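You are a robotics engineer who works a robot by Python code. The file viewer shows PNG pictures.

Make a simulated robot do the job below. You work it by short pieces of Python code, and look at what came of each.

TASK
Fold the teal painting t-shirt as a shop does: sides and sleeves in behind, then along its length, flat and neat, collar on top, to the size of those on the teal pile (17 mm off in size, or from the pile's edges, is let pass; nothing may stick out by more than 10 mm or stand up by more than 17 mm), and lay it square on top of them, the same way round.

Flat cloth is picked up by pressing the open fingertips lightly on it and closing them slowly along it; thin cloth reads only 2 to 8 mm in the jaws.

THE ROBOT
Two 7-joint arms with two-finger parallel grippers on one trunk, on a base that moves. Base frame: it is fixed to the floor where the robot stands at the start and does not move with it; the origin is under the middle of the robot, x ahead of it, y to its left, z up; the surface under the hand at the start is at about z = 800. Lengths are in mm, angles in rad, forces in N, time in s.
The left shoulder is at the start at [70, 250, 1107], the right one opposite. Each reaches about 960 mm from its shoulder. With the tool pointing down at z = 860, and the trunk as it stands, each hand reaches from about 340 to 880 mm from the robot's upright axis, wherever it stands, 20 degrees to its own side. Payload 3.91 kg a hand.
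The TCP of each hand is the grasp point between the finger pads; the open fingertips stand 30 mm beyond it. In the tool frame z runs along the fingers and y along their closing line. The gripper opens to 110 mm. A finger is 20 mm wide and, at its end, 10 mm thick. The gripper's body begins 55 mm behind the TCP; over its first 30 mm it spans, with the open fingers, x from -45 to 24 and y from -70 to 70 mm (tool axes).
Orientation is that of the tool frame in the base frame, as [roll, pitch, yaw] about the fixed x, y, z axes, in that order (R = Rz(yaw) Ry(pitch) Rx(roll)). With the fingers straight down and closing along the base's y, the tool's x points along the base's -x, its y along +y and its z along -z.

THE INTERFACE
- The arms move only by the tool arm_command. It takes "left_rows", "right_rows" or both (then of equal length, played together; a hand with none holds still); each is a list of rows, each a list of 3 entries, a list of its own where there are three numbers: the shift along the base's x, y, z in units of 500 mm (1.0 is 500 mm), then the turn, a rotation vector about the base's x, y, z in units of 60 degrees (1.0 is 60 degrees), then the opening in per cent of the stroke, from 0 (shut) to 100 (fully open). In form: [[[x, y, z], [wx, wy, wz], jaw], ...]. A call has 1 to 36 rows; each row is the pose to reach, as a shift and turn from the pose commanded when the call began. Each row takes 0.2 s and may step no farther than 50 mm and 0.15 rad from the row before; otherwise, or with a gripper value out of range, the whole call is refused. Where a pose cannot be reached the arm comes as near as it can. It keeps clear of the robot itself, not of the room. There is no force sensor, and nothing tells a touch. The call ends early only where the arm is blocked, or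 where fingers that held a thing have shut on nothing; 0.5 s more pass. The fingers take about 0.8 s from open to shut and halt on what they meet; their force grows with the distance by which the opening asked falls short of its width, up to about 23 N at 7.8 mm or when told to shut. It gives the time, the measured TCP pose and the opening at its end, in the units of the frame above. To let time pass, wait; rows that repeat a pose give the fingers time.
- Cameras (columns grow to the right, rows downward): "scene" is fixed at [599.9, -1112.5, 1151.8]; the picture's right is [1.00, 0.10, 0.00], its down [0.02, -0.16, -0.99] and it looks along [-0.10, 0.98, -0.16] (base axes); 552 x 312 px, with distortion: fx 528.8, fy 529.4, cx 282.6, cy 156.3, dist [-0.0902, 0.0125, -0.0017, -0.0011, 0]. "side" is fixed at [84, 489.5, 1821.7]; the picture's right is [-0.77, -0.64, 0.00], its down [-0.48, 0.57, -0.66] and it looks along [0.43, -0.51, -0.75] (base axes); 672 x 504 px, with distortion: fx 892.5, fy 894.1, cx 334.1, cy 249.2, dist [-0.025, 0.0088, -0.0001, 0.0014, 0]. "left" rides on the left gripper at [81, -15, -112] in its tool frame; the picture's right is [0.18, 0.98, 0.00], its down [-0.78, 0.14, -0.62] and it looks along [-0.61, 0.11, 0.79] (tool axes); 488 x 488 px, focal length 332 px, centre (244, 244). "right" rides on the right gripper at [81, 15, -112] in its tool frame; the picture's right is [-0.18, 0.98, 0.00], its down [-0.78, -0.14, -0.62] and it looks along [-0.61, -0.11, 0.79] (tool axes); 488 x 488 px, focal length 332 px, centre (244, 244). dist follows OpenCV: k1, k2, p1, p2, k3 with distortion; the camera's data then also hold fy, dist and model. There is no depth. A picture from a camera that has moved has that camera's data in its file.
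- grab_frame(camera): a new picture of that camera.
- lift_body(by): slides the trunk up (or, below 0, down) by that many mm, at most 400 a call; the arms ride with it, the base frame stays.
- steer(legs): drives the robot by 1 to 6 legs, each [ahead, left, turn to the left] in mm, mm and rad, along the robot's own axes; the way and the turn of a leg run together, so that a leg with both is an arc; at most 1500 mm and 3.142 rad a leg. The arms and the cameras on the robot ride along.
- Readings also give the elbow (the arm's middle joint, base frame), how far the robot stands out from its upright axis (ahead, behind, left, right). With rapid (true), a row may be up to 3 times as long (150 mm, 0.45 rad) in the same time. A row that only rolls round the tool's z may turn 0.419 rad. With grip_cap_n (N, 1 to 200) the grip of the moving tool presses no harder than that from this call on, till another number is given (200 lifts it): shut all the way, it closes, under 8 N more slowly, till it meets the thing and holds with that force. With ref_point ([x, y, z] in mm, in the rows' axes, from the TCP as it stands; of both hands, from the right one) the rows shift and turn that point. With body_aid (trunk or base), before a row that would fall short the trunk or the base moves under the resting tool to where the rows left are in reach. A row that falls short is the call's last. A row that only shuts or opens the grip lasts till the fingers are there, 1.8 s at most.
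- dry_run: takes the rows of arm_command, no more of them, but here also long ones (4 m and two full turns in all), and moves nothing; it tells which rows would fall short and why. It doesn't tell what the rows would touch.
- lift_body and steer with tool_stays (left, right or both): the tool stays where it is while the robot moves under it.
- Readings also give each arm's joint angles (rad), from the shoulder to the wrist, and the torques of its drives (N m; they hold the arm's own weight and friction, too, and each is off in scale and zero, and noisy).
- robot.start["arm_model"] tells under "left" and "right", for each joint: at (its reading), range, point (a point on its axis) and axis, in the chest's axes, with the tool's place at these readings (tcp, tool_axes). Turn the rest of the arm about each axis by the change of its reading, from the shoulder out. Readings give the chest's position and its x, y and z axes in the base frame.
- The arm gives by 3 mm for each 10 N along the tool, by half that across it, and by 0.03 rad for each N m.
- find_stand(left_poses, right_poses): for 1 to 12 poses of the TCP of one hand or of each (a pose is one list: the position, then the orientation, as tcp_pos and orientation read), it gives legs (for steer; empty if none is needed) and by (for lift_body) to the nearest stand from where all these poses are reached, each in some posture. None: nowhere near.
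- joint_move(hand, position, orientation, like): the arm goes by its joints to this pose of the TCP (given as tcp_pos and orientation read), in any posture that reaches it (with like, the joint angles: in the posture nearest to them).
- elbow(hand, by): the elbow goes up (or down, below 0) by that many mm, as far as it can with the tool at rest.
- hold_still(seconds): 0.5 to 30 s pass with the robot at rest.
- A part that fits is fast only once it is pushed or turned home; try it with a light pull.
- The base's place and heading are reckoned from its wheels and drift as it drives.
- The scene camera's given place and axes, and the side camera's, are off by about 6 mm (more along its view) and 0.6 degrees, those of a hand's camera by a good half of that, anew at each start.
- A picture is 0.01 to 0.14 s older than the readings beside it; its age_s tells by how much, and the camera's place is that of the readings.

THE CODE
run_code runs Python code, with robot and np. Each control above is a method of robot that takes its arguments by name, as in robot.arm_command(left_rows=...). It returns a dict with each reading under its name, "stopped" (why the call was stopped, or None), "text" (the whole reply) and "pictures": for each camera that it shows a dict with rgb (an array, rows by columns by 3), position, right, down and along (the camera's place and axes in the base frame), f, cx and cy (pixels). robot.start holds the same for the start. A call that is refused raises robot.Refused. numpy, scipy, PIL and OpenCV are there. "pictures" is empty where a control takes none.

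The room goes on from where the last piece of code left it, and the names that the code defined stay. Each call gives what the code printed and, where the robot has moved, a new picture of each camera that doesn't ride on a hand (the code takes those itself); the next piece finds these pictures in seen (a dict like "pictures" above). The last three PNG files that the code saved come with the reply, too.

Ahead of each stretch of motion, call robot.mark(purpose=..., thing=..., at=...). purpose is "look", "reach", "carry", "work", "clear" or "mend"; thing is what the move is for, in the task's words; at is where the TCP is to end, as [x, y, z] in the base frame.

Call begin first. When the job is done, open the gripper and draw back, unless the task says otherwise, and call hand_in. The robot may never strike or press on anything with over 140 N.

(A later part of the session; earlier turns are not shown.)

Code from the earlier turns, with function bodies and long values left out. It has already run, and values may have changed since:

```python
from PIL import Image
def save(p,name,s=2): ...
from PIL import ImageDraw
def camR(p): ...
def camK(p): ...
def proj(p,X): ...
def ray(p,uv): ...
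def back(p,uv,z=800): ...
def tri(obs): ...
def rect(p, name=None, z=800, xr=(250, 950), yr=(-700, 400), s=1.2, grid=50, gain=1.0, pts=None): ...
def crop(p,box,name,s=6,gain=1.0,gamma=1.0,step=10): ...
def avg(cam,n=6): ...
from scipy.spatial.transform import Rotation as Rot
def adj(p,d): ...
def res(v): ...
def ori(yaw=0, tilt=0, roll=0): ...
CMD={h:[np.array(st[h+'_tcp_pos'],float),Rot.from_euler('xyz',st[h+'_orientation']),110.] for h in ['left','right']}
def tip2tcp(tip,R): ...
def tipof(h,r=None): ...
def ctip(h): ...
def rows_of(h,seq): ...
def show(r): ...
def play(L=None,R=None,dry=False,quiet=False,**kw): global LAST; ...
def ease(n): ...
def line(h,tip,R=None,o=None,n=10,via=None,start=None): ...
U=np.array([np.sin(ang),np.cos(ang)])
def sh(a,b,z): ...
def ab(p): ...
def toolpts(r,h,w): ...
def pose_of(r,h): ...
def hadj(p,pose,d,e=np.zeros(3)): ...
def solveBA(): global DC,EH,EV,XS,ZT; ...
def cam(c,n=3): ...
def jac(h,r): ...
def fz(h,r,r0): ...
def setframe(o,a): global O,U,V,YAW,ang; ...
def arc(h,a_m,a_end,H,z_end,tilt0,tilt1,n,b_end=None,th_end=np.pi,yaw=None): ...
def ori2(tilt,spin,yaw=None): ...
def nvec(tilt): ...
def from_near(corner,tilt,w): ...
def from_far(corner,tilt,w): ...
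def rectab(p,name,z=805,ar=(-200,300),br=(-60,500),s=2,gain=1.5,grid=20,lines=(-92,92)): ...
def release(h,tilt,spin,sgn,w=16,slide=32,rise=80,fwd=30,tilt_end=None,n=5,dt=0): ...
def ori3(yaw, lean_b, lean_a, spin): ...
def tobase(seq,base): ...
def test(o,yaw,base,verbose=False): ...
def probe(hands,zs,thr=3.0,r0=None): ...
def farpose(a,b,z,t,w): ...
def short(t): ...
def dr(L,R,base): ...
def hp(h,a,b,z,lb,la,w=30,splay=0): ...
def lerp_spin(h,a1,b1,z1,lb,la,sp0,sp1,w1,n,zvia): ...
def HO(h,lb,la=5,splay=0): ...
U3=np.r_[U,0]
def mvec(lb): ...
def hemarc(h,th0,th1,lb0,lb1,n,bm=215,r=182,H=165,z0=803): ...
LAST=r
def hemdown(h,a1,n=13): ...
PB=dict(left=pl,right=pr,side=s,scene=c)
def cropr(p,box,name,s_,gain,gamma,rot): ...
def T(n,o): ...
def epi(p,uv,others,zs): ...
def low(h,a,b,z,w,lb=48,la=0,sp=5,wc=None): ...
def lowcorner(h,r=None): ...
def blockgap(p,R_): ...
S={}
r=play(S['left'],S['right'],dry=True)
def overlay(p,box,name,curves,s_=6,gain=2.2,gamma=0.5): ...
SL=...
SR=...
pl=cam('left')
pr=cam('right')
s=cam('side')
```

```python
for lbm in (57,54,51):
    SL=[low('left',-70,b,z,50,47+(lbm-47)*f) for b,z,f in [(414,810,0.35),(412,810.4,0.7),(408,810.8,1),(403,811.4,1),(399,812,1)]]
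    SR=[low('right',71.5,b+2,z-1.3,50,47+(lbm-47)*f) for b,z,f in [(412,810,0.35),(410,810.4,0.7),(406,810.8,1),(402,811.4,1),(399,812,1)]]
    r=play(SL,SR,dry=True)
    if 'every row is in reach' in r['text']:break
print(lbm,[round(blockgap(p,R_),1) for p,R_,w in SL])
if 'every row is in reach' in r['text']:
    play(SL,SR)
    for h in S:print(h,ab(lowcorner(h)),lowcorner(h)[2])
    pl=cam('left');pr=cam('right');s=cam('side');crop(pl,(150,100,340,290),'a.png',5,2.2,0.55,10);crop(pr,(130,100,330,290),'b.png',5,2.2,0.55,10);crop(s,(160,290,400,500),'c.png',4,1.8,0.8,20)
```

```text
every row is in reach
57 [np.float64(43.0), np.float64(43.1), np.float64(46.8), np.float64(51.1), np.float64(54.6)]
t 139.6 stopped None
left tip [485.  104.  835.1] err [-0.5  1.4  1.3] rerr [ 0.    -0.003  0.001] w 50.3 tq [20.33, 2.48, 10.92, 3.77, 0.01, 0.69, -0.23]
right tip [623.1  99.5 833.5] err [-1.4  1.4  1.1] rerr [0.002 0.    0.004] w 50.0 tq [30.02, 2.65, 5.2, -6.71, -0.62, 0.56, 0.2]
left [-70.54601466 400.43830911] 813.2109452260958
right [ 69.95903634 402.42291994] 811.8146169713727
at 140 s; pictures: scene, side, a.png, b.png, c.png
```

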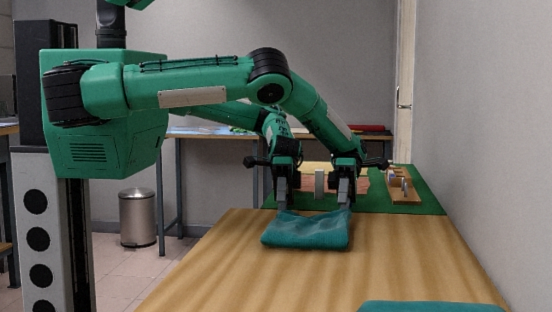

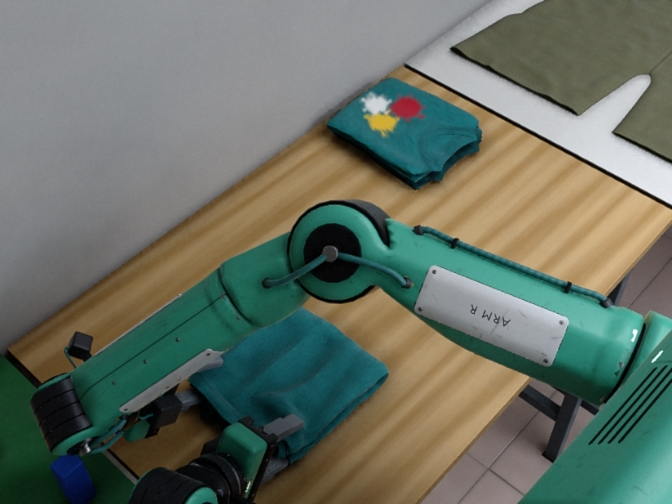

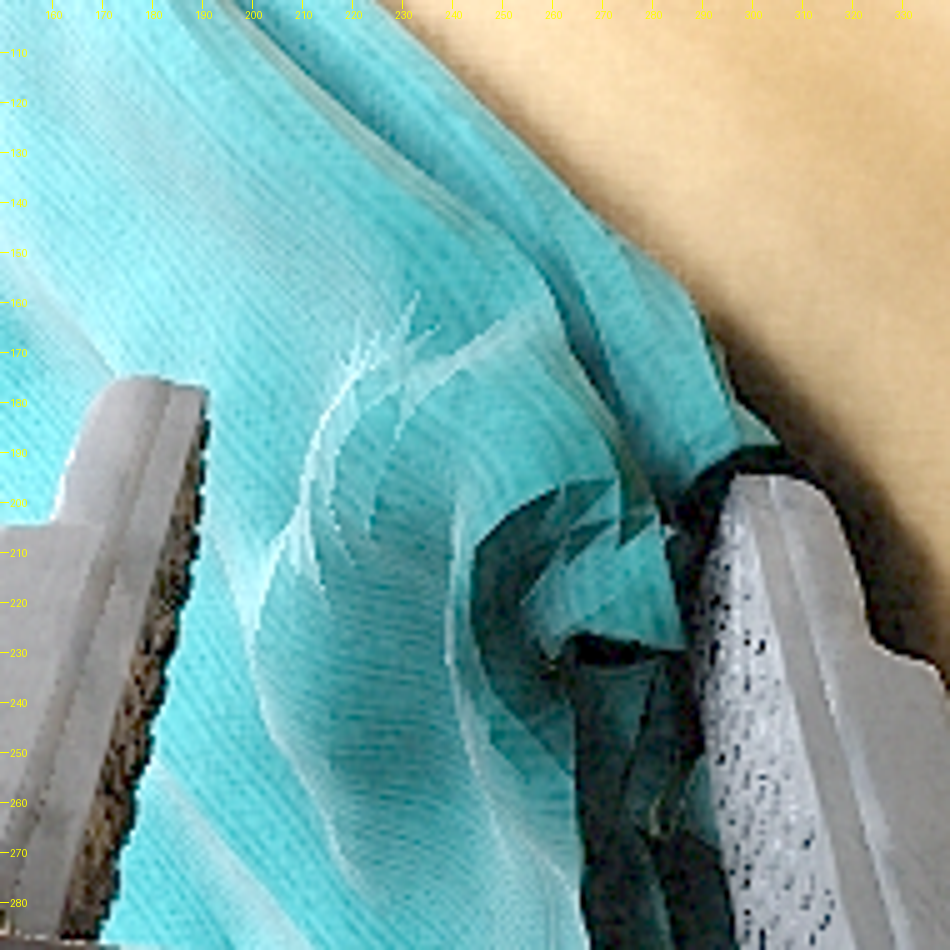

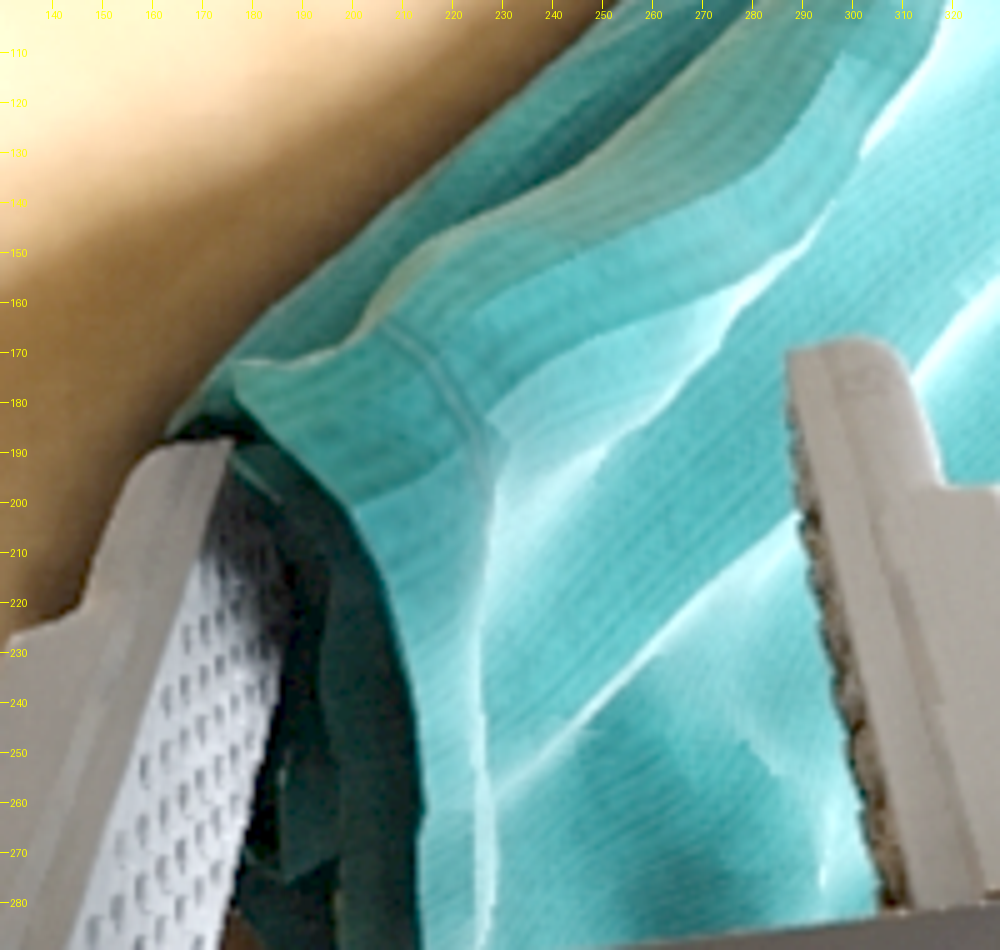

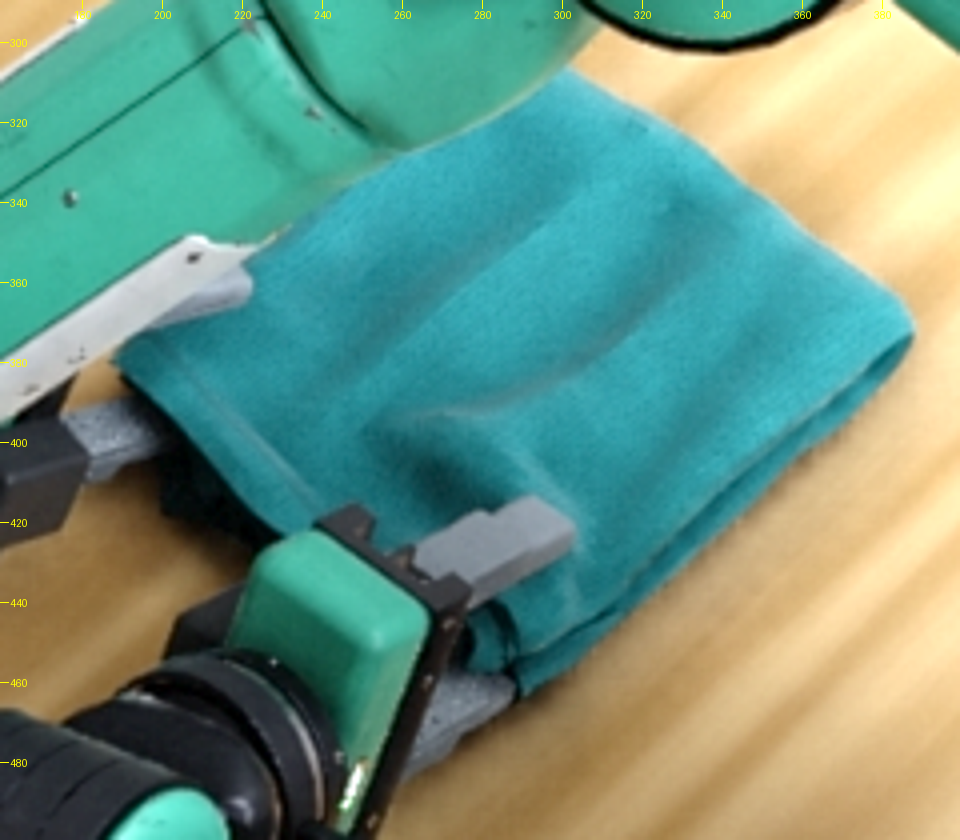

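```python
S={}
for h,a in [('left',-70),('right',70)]:
    z0=812 if h=='left' else 810.7
    S[h]=[low(h,a,b,z,w,lb,0,sp) for b,z,w,lb,sp in [(404,z0,50,56,5),(413,z0+0.5,52,52,5),(422,z0+2,54,47,5),(428,z0+6,56,41,4.5),(431,821,57,35,4),(432,826,58,28,3),(432,831,58,22,2),(432,835,58,16,1),(432,836,58,12,0)]]
    print([round(blockgap(p,R_),1) for p,R_,w in S[h]])
S={h:[(p,Rot.from_rotvec(U3*np.radians((-1 if h=='left' else 1)*4*k/8))*R_,w) for k,(p,R_,w) in enumerate(S[h])] for h in S}
r=play(S['left'],S['right'],dry=True)
if 'every row is in reach' in r['text']:
    robot.mark(purpose='mend',thing='take the shoulder corners of the folded teal t-shirt by a pinch',at=list(map(float,tip2tcp(*S['left'][-1][:2]))))
    play(S['left'],S['right'])
    pl=cam('left');pr=cam('right');s=cam('side');save(pl,'a.png');save(pr,'b.png');crop(s,(160,280,410,490),'c.png',4,1.8,0.8,20)
```

```text
[np.float64(49.9), np.float64(43.0), np.float64(40.6), np.float64(49.2), np.float64(63.1), np.float64(81.1), np.float64(94.8), np.float64(105.9), np.float64(111.5)]
[np.float64(54.9), np.float64(48.0), np.float64(45.2), np.float64(53.2), np.float64(67.4), np.float64(86.0), np.float64(100.3), np.float64(111.9), np.float64(118.0)]
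every row is in reach
t 142.0 stopped None
left tip [484.4 120.8 842.8] err [-0.7  0.4  0.6] rerr [-0.002  0.001  0.001] w 57.4 tq [22.36, 0.91, 11.4, 0.03, -0.07, 0.3, -0.12]
right tip [624.  115.1 842.9] err [-1.   1.3  0.7] rerr [ 0.006 -0.004  0.003] w 57.0 tq [30.17, 2.34, 8.81, -4.42, -0.31, 0.05, 0.23]
at 142 s; pictures: scene, side, a.png, b.png, c.png
```

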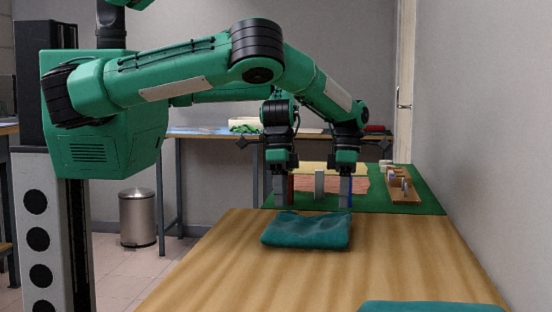

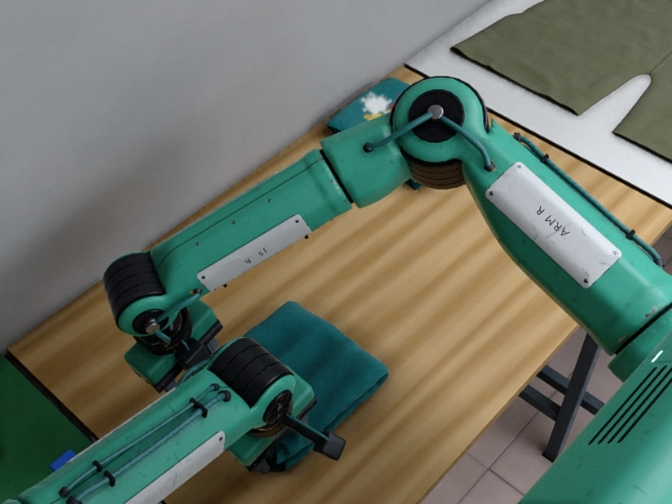

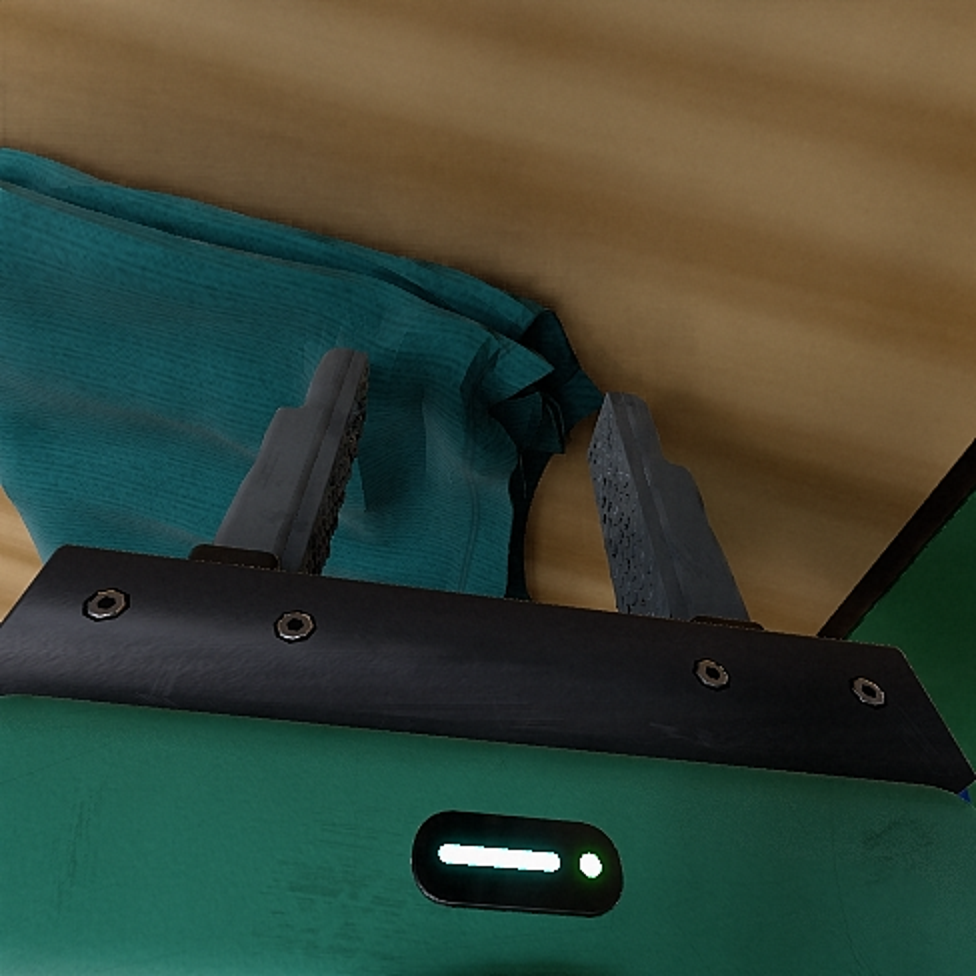

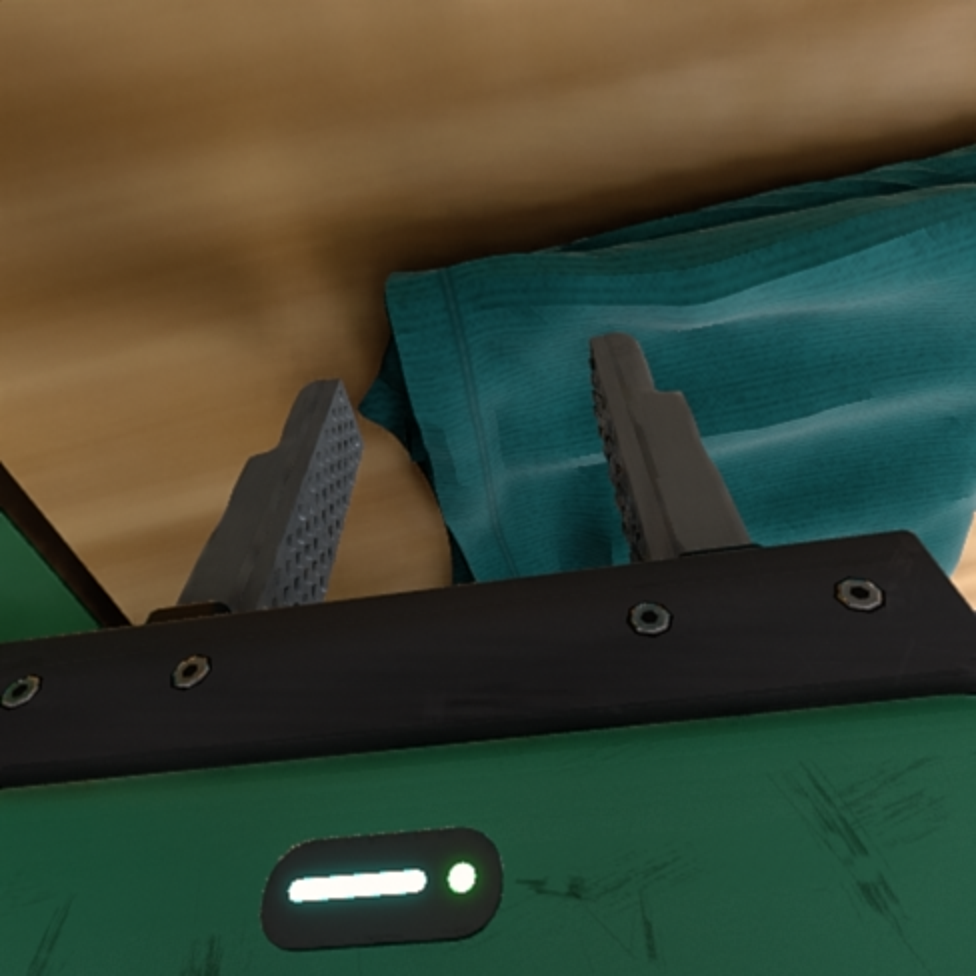

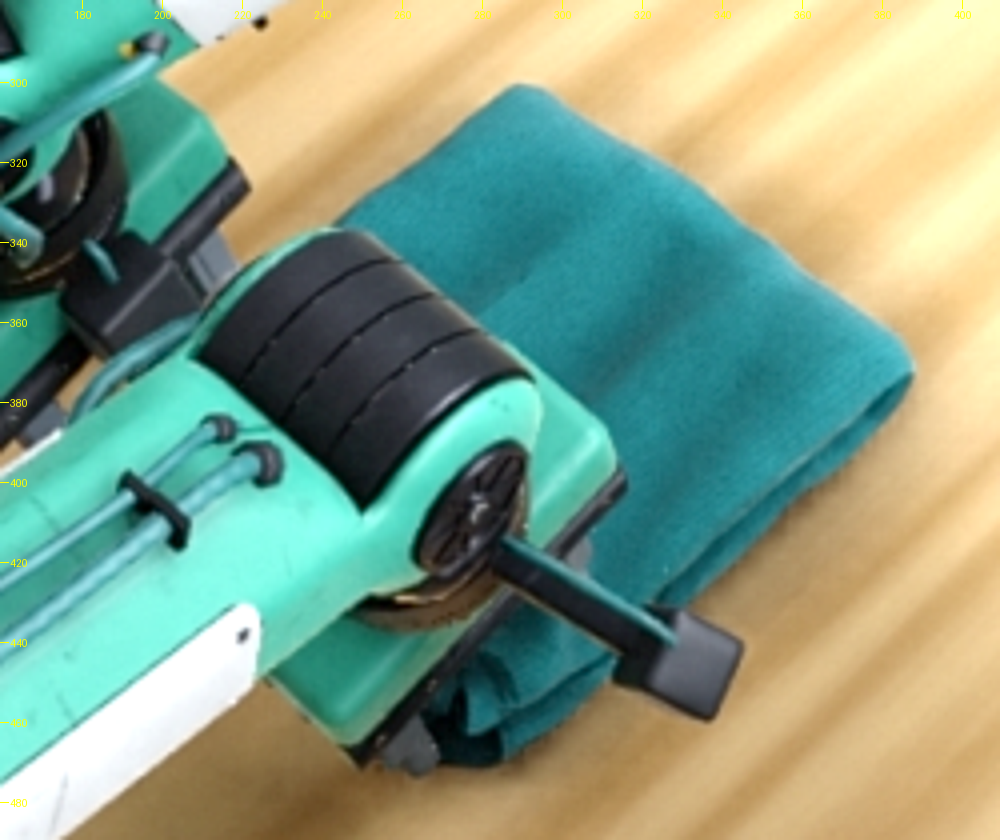

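```python
for n,uv,z in [('L collar tip',(301,197),802),('L shoulder corner',(276,154),811),('L base edge',(288,178),802),('L hem corner',(278,185),828),('L hem flap',(283,226),809),('L flap edge',(266,163),816)]:print(n,ab(back(pl,uv,z)).round(1))
for n,uv,z in [('R collar tip',(179,205),802),('R base edge',(193,178),802),('R hem corner',(194,137),823),('R hem edge',(202,190),833)]:print(n,ab(back(pr,uv,z)).round(1))
crop(pl,(200,130,330,260),'a.png',7,2.2,0.6,10);crop(pr,(150,115,280,260),'b.png',7,2.2,0.6,10)
print([ (ab(lowcorner(h)),lowcorner(h)[2]) for h in S], CMD['left'][1].apply([0,0,-1]),CMD['right'][1].apply([0,0,-1]))
```

```text
L collar tip [-58.5 433.9]
L shoulder corner [-85.9 412.9]
L base edge [-68.8 423. ]
L hem corner [-77.7 418.5]
L hem flap [-38.7 428.3]
L flap edge [-81.8 409. ]
R collar tip [ 47.5 436. ]
R base edge [ 62.9 423.1]
R hem corner [ 94.8 416.3]
R hem edge [ 71.9 419.2]
[(array([-70.32054029, 432.03656969]), np.float64(836.6371449588935)), (array([ 68.4452762 , 432.75774633]), np.float64(836.9521552838229))] [-0.05838853  0.21088782  0.97576488] [0.07792503 0.20447637 0.97576488]
at 142 s; pictures: a.png, b.png
```

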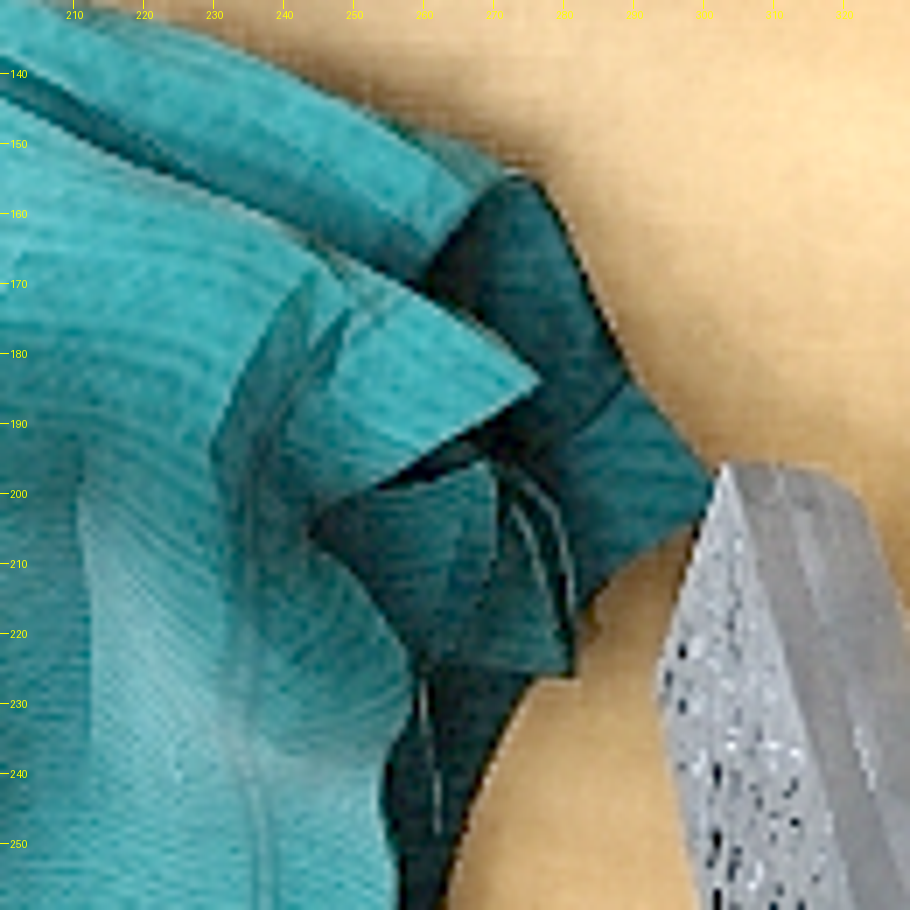

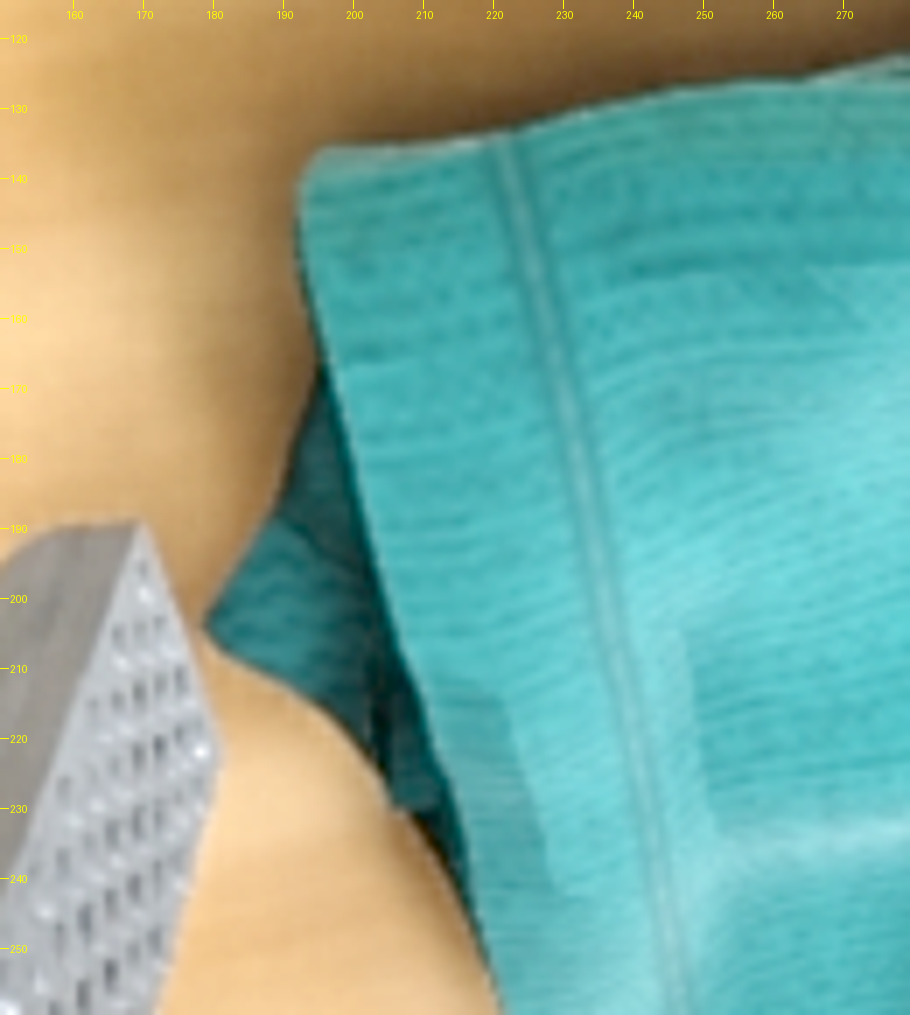

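```python
def inn(h,a,b,z,w,lb,la=3,wc=None):
    R_=HO(h,lb,la,0);m=R_.apply([0,1,0]);m=m if m[:2]@U>0 else -m
    return (sh(a,b,z)+m*(w/2+0.9),R_,w if wc is None else wc)
def innercorner(h):
    return 2*tipof(h)-lowcorner(h)
a=inn('left',-67.5,372,816,62,6.5);b=inn('right',67.5,370,816,59,6.5)
robot.mark(purpose='reach',thing='shoulder corners of the folded teal t-shirt',at=list(map(float,tip2tcp(*a[:2]))))
play(line('left',a[0],a[1],a[2],5,via=a[0]+[0,0,22]),line('right',b[0],b[1],b[2],5,via=b[0]+[0,0,22]))
probe(['left','right'],[3,2,1.5,1.5,1.5,1.5,1.5],thr=5)
for h in S:print(h,ab(innercorner(h)),innercorner(h)[2],ab(lowcorner(h)),lowcorner(h)[2])
pl=cam('left');pr=cam('right');crop(pl,(150,110,350,290),'a.png',5,2.2,0.6,10);crop(pr,(130,100,330,290),'b.png',5,2.2,0.6,10)
```

```text
t 144.3 stopped None
left tip [486.9 122.9 813.6] err [-0.8  1.6  1.2] rerr [-0.002 -0.007 -0.003] w 60.3 tq [23.22, 2.48, 10.88, 0.63, 0.05, 0.01, -0.17]
right tip [620.9 113.2 813.7] err [-1.4  1.7  1.2] rerr [-0.    -0.005  0.002] w 57.0 tq [28.77, 1.49, 9.13, -3.9, -0.34, -0.13, 0.16]
left cmd 809.4 err 1.3 f 2.5
right cmd 809.6 err 0.7 f -0.9
left cmd 807.4 err 1.2 f 3.8
right cmd 807.6 err 1.3 f -0.3
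left cmd 805.9 err 1.0 f 2.5
right cmd 806.1 err 1.1 f 0.2
left cmd 804.4 err 1.6 f 3.8
right cmd 804.6 err 1.7 f 1.5
left cmd 802.9 err 2.6 f 6.9
right cmd 803.1 err 2.2 f 1.8
right cmd 801.6 err 3.4 f 6.8
left [-68.43789958 374.12090456] 809.05001348954 [-68.22438702 436.20490527] 801.854093230714
right [ 66.45189119 372.69997388] 808.3504413472463 [ 66.26099151 431.10126592] 801.5172396596622
at 148 s; pictures: scene, side, a.png, b.png
```

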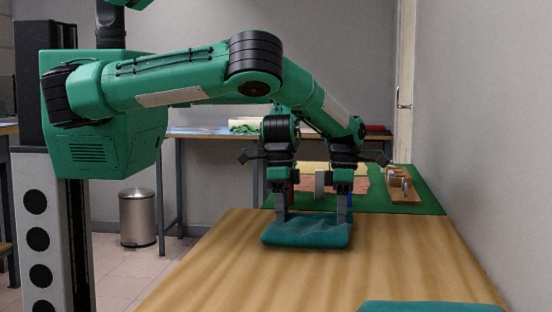

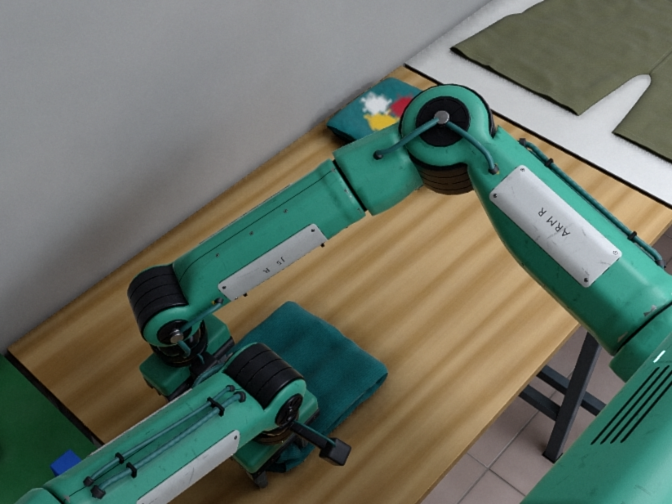

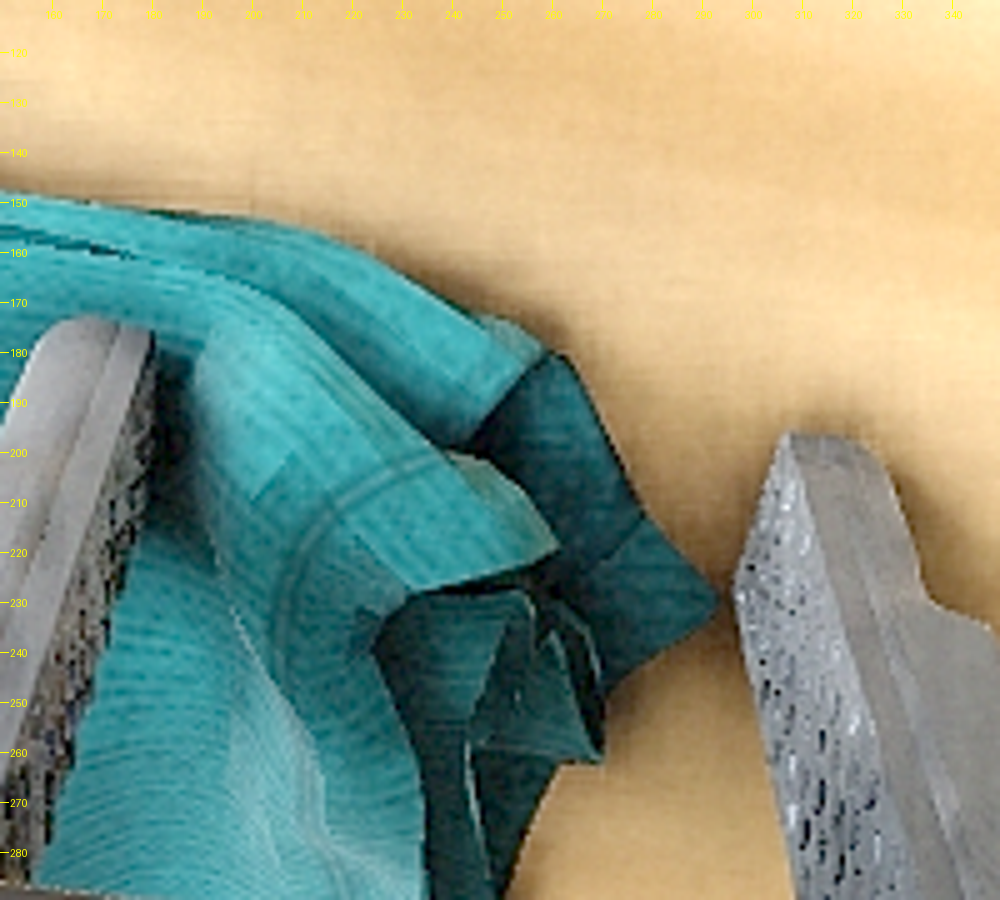

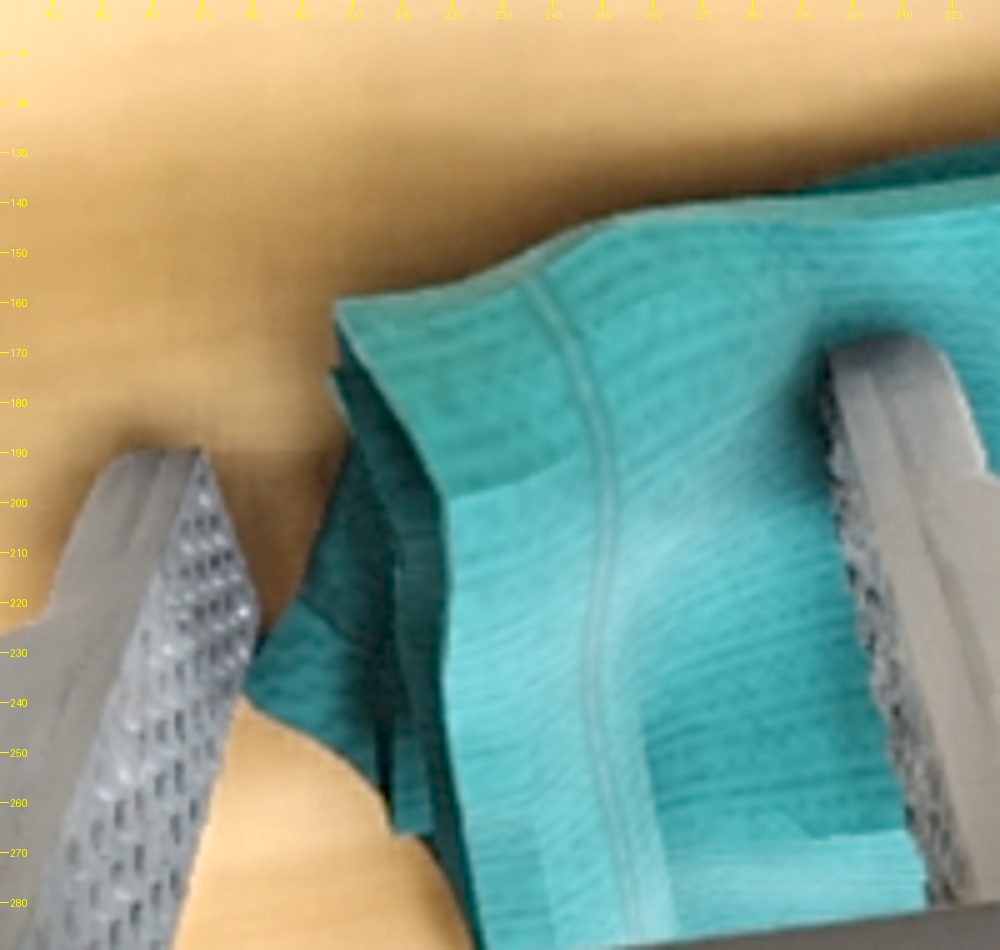

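```python
S={}
for h,w0 in [('left',61.),('right',58.)]:
    R_=CMD[h][1];m=R_.apply([0,1,0]);m=m if m[:2]@U>0 else -m
    ic=ctip(h)-m*(w0/2+0.9);a_,b_=ab(ic);drop=(w0+1.8)*np.sin(np.radians(6.5))+0.7;S[h]=[]
    for w in list(np.linspace(w0,15,14)[1:]):
        lb=min(np.degrees(np.arcsin((drop-0.3)/(w+1.8+6))),16)
        S[h].append(inn(h,a_,b_,ic[2],w,lb))
    S[h]+=[inn(h,a_,b_,ic[2]+0.3,14,16,wc=6),inn(h,a_,b_,ic[2]+0.3,14,16,wc=0)]
r=play(S['left'],S['right'],dry=True)
if 'every row is in reach' in r['text']:
    robot.mark(purpose='work',thing='pinch the shoulders and hem of the folded teal t-shirt together',at=list(map(float,tip2tcp(*S['left'][-1][:2]))))
    play(S['left'],S['right'])
    pl=cam('left');pr=cam('right');crop(pl,(140,90,350,290),'a.png',5,2.2,0.6,10);crop(pr,(130,90,340,290),'b.png',5,2.2,0.6,10)
```

```text
every row is in reach
t 151.8 stopped None
left tip [486.2  99.3 807.4] err [-0.3  1.7  2.9] rerr [-0.001 -0.008  0.001] w 8.9 tq [20.24, -0.11, 8.53, 1.19, 0.22, -0.03, -0.24]
right tip [620.5  91.6 806.6] err [-0.8  2.3  3.5] rerr [-0.    -0.002  0.004] w 8.1 tq [25.65, 1.6, 6.66, -3.5, -0.34, -0.45, 0.22]
at 152 s; pictures: scene, side, a.png, b.png
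```

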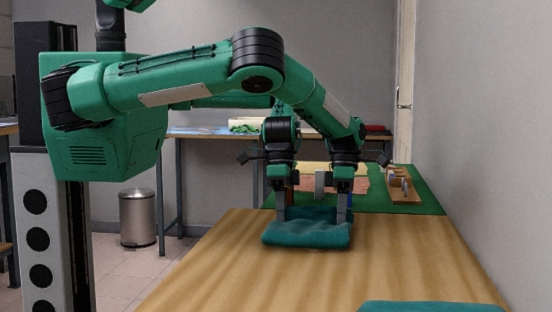

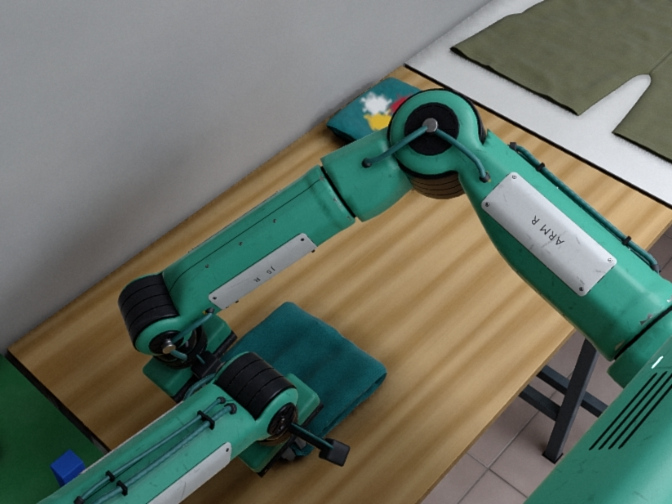

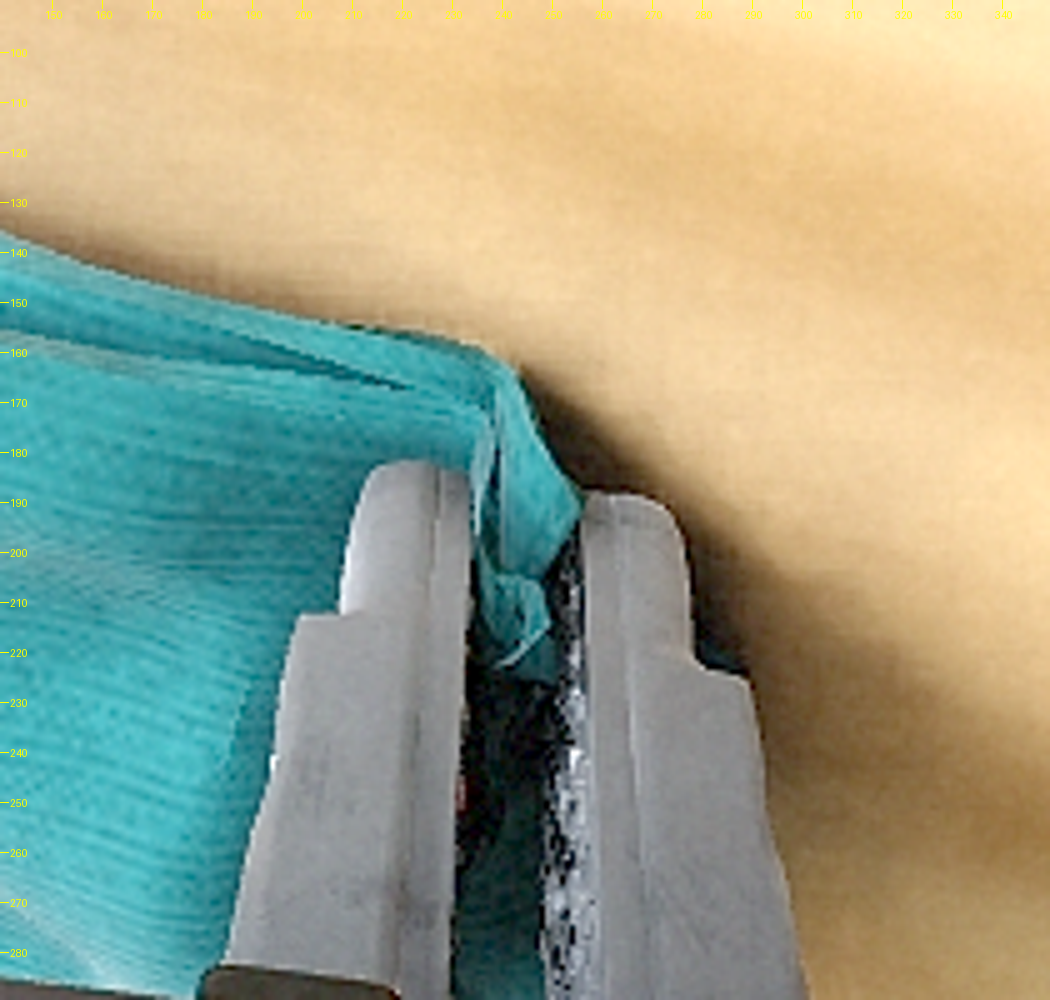

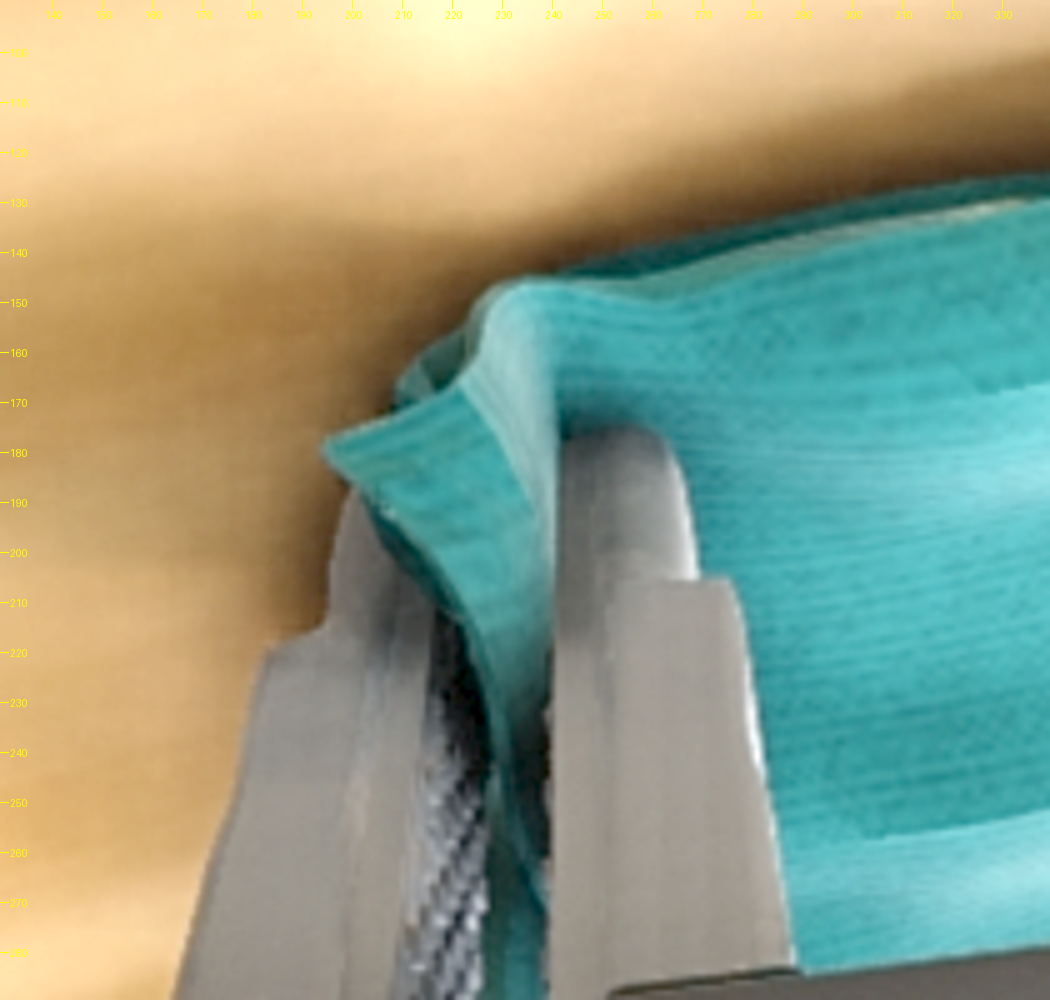

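```python
import inspect
print({h:(ctip(h),tipof(h),CMD[h][2]) for h in CMD})
print(LAST['text'])
```

```text
{'left': (array([486.55698151,  97.68313566, 804.56586328]), array([486.20775972,  99.34360745, 807.4217284 ]), 0), 'right': (array([621.29932057,  89.34355941, 803.06660572]), array([620.52648498,  91.61310402, 806.59957161]), 0)}
t: 151.8
left_tcp_pos: [484.8, 107.7, 836.2]
left_orientation: [-2.861, 0.058, 3.11]
left_grip_width: 8.9
left_joint angles: [1.567, 0.288, -1.784, 1.869, 1.442, -1.087, 1.567]
left_joint torques: [20.24, -0.11, 8.53, 1.19, 0.22, -0.03, -0.24]
left_elbow: [457.9, 523.1, 1096.0]
right_tcp_pos: [622.4, 99.8, 835.4]
right_orientation: [2.862, 0.049, -0.056]
right_grip_width: 8.1
right_joint angles: [1.784, 0.208, -2.114, 1.426, -1.339, 1.395, 1.164]
right_joint torques: [25.65, 1.6, 6.66, -3.5, -0.34, -0.45, 0.22]
right_elbow: [458.0, -137.9, 1175.0]
left joints allow a turn about the tool's z of: [4.538, -1.396]
right joints allow a turn about the tool's z of: [1.92, -4.189]
trunk travel left (down, up): [-542.0, 398.0]
robot x, y, heading: [-0.7, 180.6, -0.001]
stands out: [740.0, 290.0, 410.0, 400.0]
chest position: [3.6, 177.3, 1101.7]
chest axes: [[1.0, 0.0017, -0.0035], [-0.0017, 1.0, -0.0001], [0.0035, 0.0001, 1.0]]
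at 152 s; pictures: none, as the robot has not moved
```

```python
ps=cam('side');pc=cam('scene');pl=cam('left');pr=cam('right')
save(ps,'a.png');
Image.fromarray(np.hstack([pl['rgb'],pr['rgb']])).resize((1464,732),Image.BICUBIC).save('b.png')
crop(pc,(150,100,400,260),'c.png',5,1.3)
```

```text
at 152 s; pictures: a.png, b.png, c.png
```

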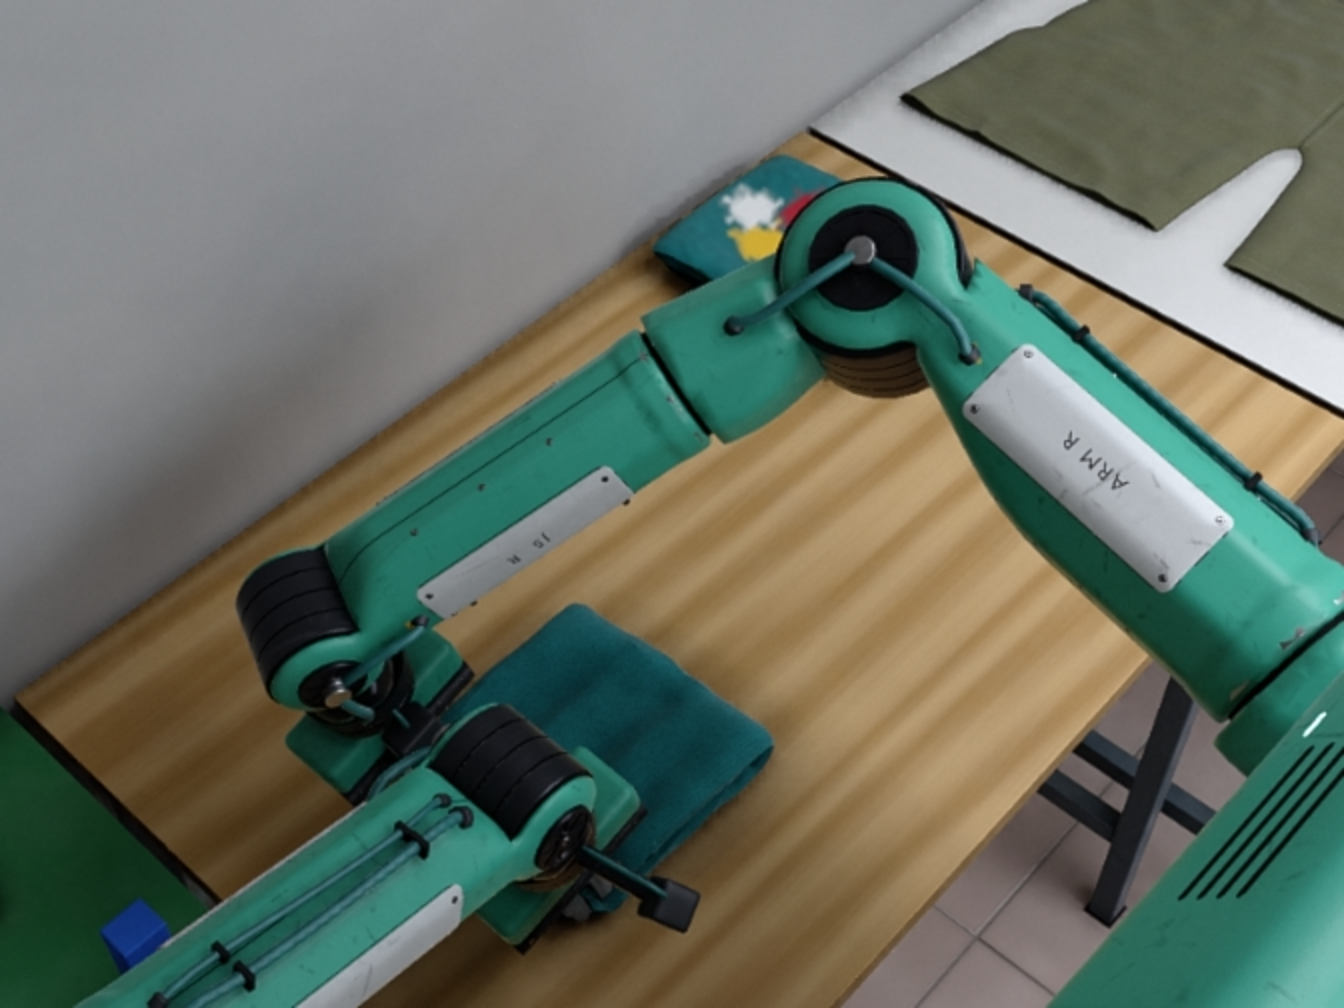

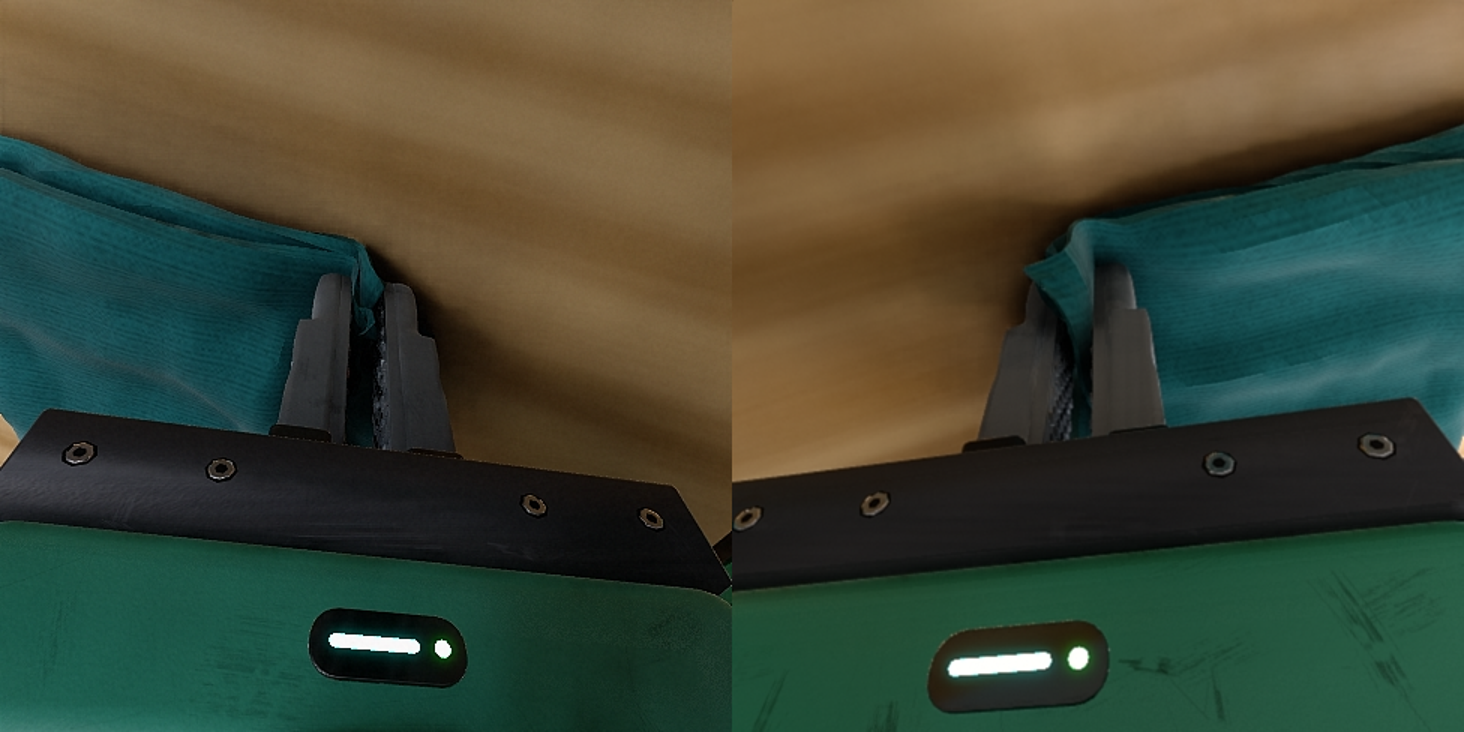

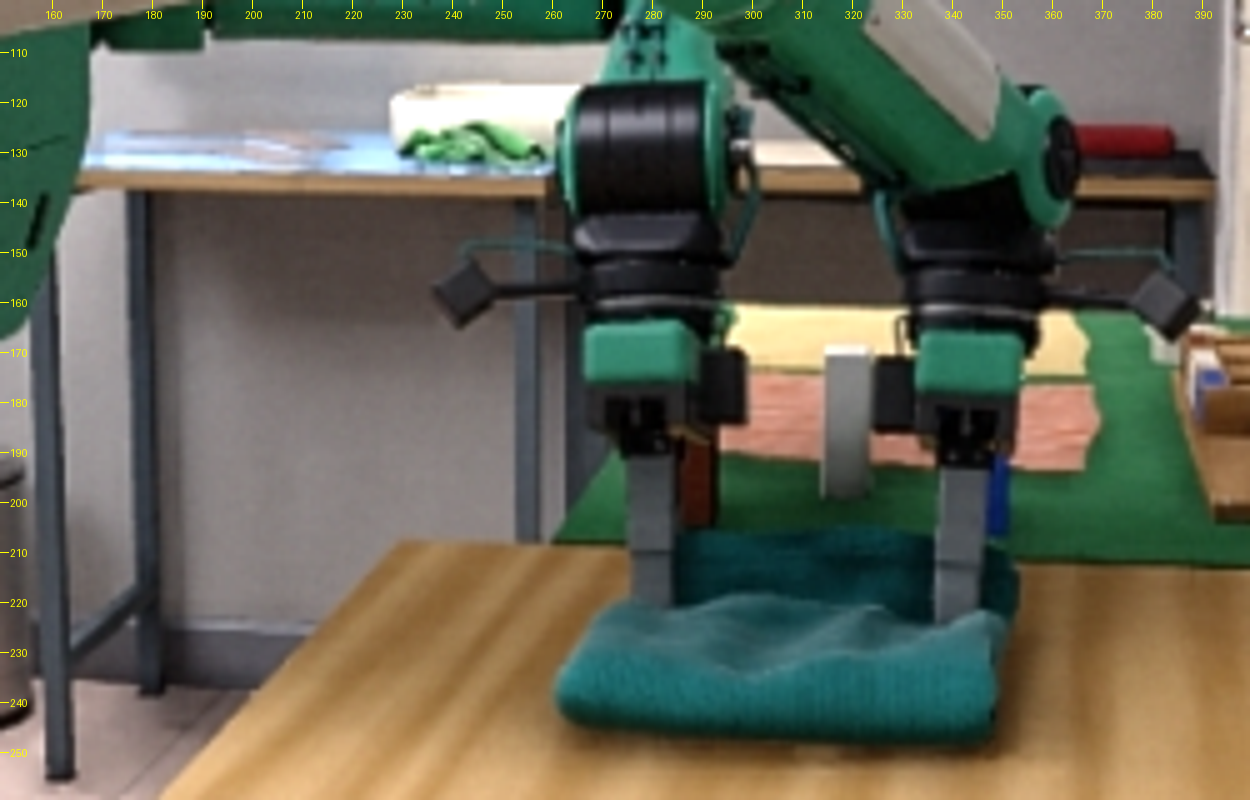

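```python
A={h:ab(ctip(h)) for h in CMD};print(A)
robot.mark(purpose="carry",thing="folded teal t-shirt",at=list(map(float,tip2tcp(sh(A['left'][0],A['left'][1]-5,848),HO('left',16,3)))))
S={h:line(h,sh(A[h][0],A[h][1]-5,848),HO(h,16,3),0,6) for h in CMD}
r=play(S['left'],S['right'])
pc=cam('scene');pl=cam('left');pr=cam('right');ps=cam('side')
Image.fromarray(np.hstack([pl['rgb'],pr['rgb']])).resize((1464,732),Image.BICUBIC).save('b.png')
crop(pc,(230,150,400,260),'c.png',7,1.3)
crop(ps,(200,280,420,490),'a.png',5,1.4)
```

```text
{'left': array([-67.5       , 380.09075333]), 'right': array([ 67.48535933, 378.09094508])}
t 153.6 stopped None
left tip [486.3  94.7 849.3] err [0.  2.  1.3] rerr [ 0.004 -0.006 -0.001] w 7.8 tq [22.47, 1.43, 10.74, 1.6, 0.1, 0.3, -0.21]
right tip [620.2  86.3 849.7] err [-0.8  1.9  1.7] rerr [ 0.006 -0.002  0.005] w 7.4 tq [29.5, 1.86, 8.82, -5.25, -0.51, 0.07, 0.16]
at 154 s; pictures: scene, side, b.png, c.png, a.png
```

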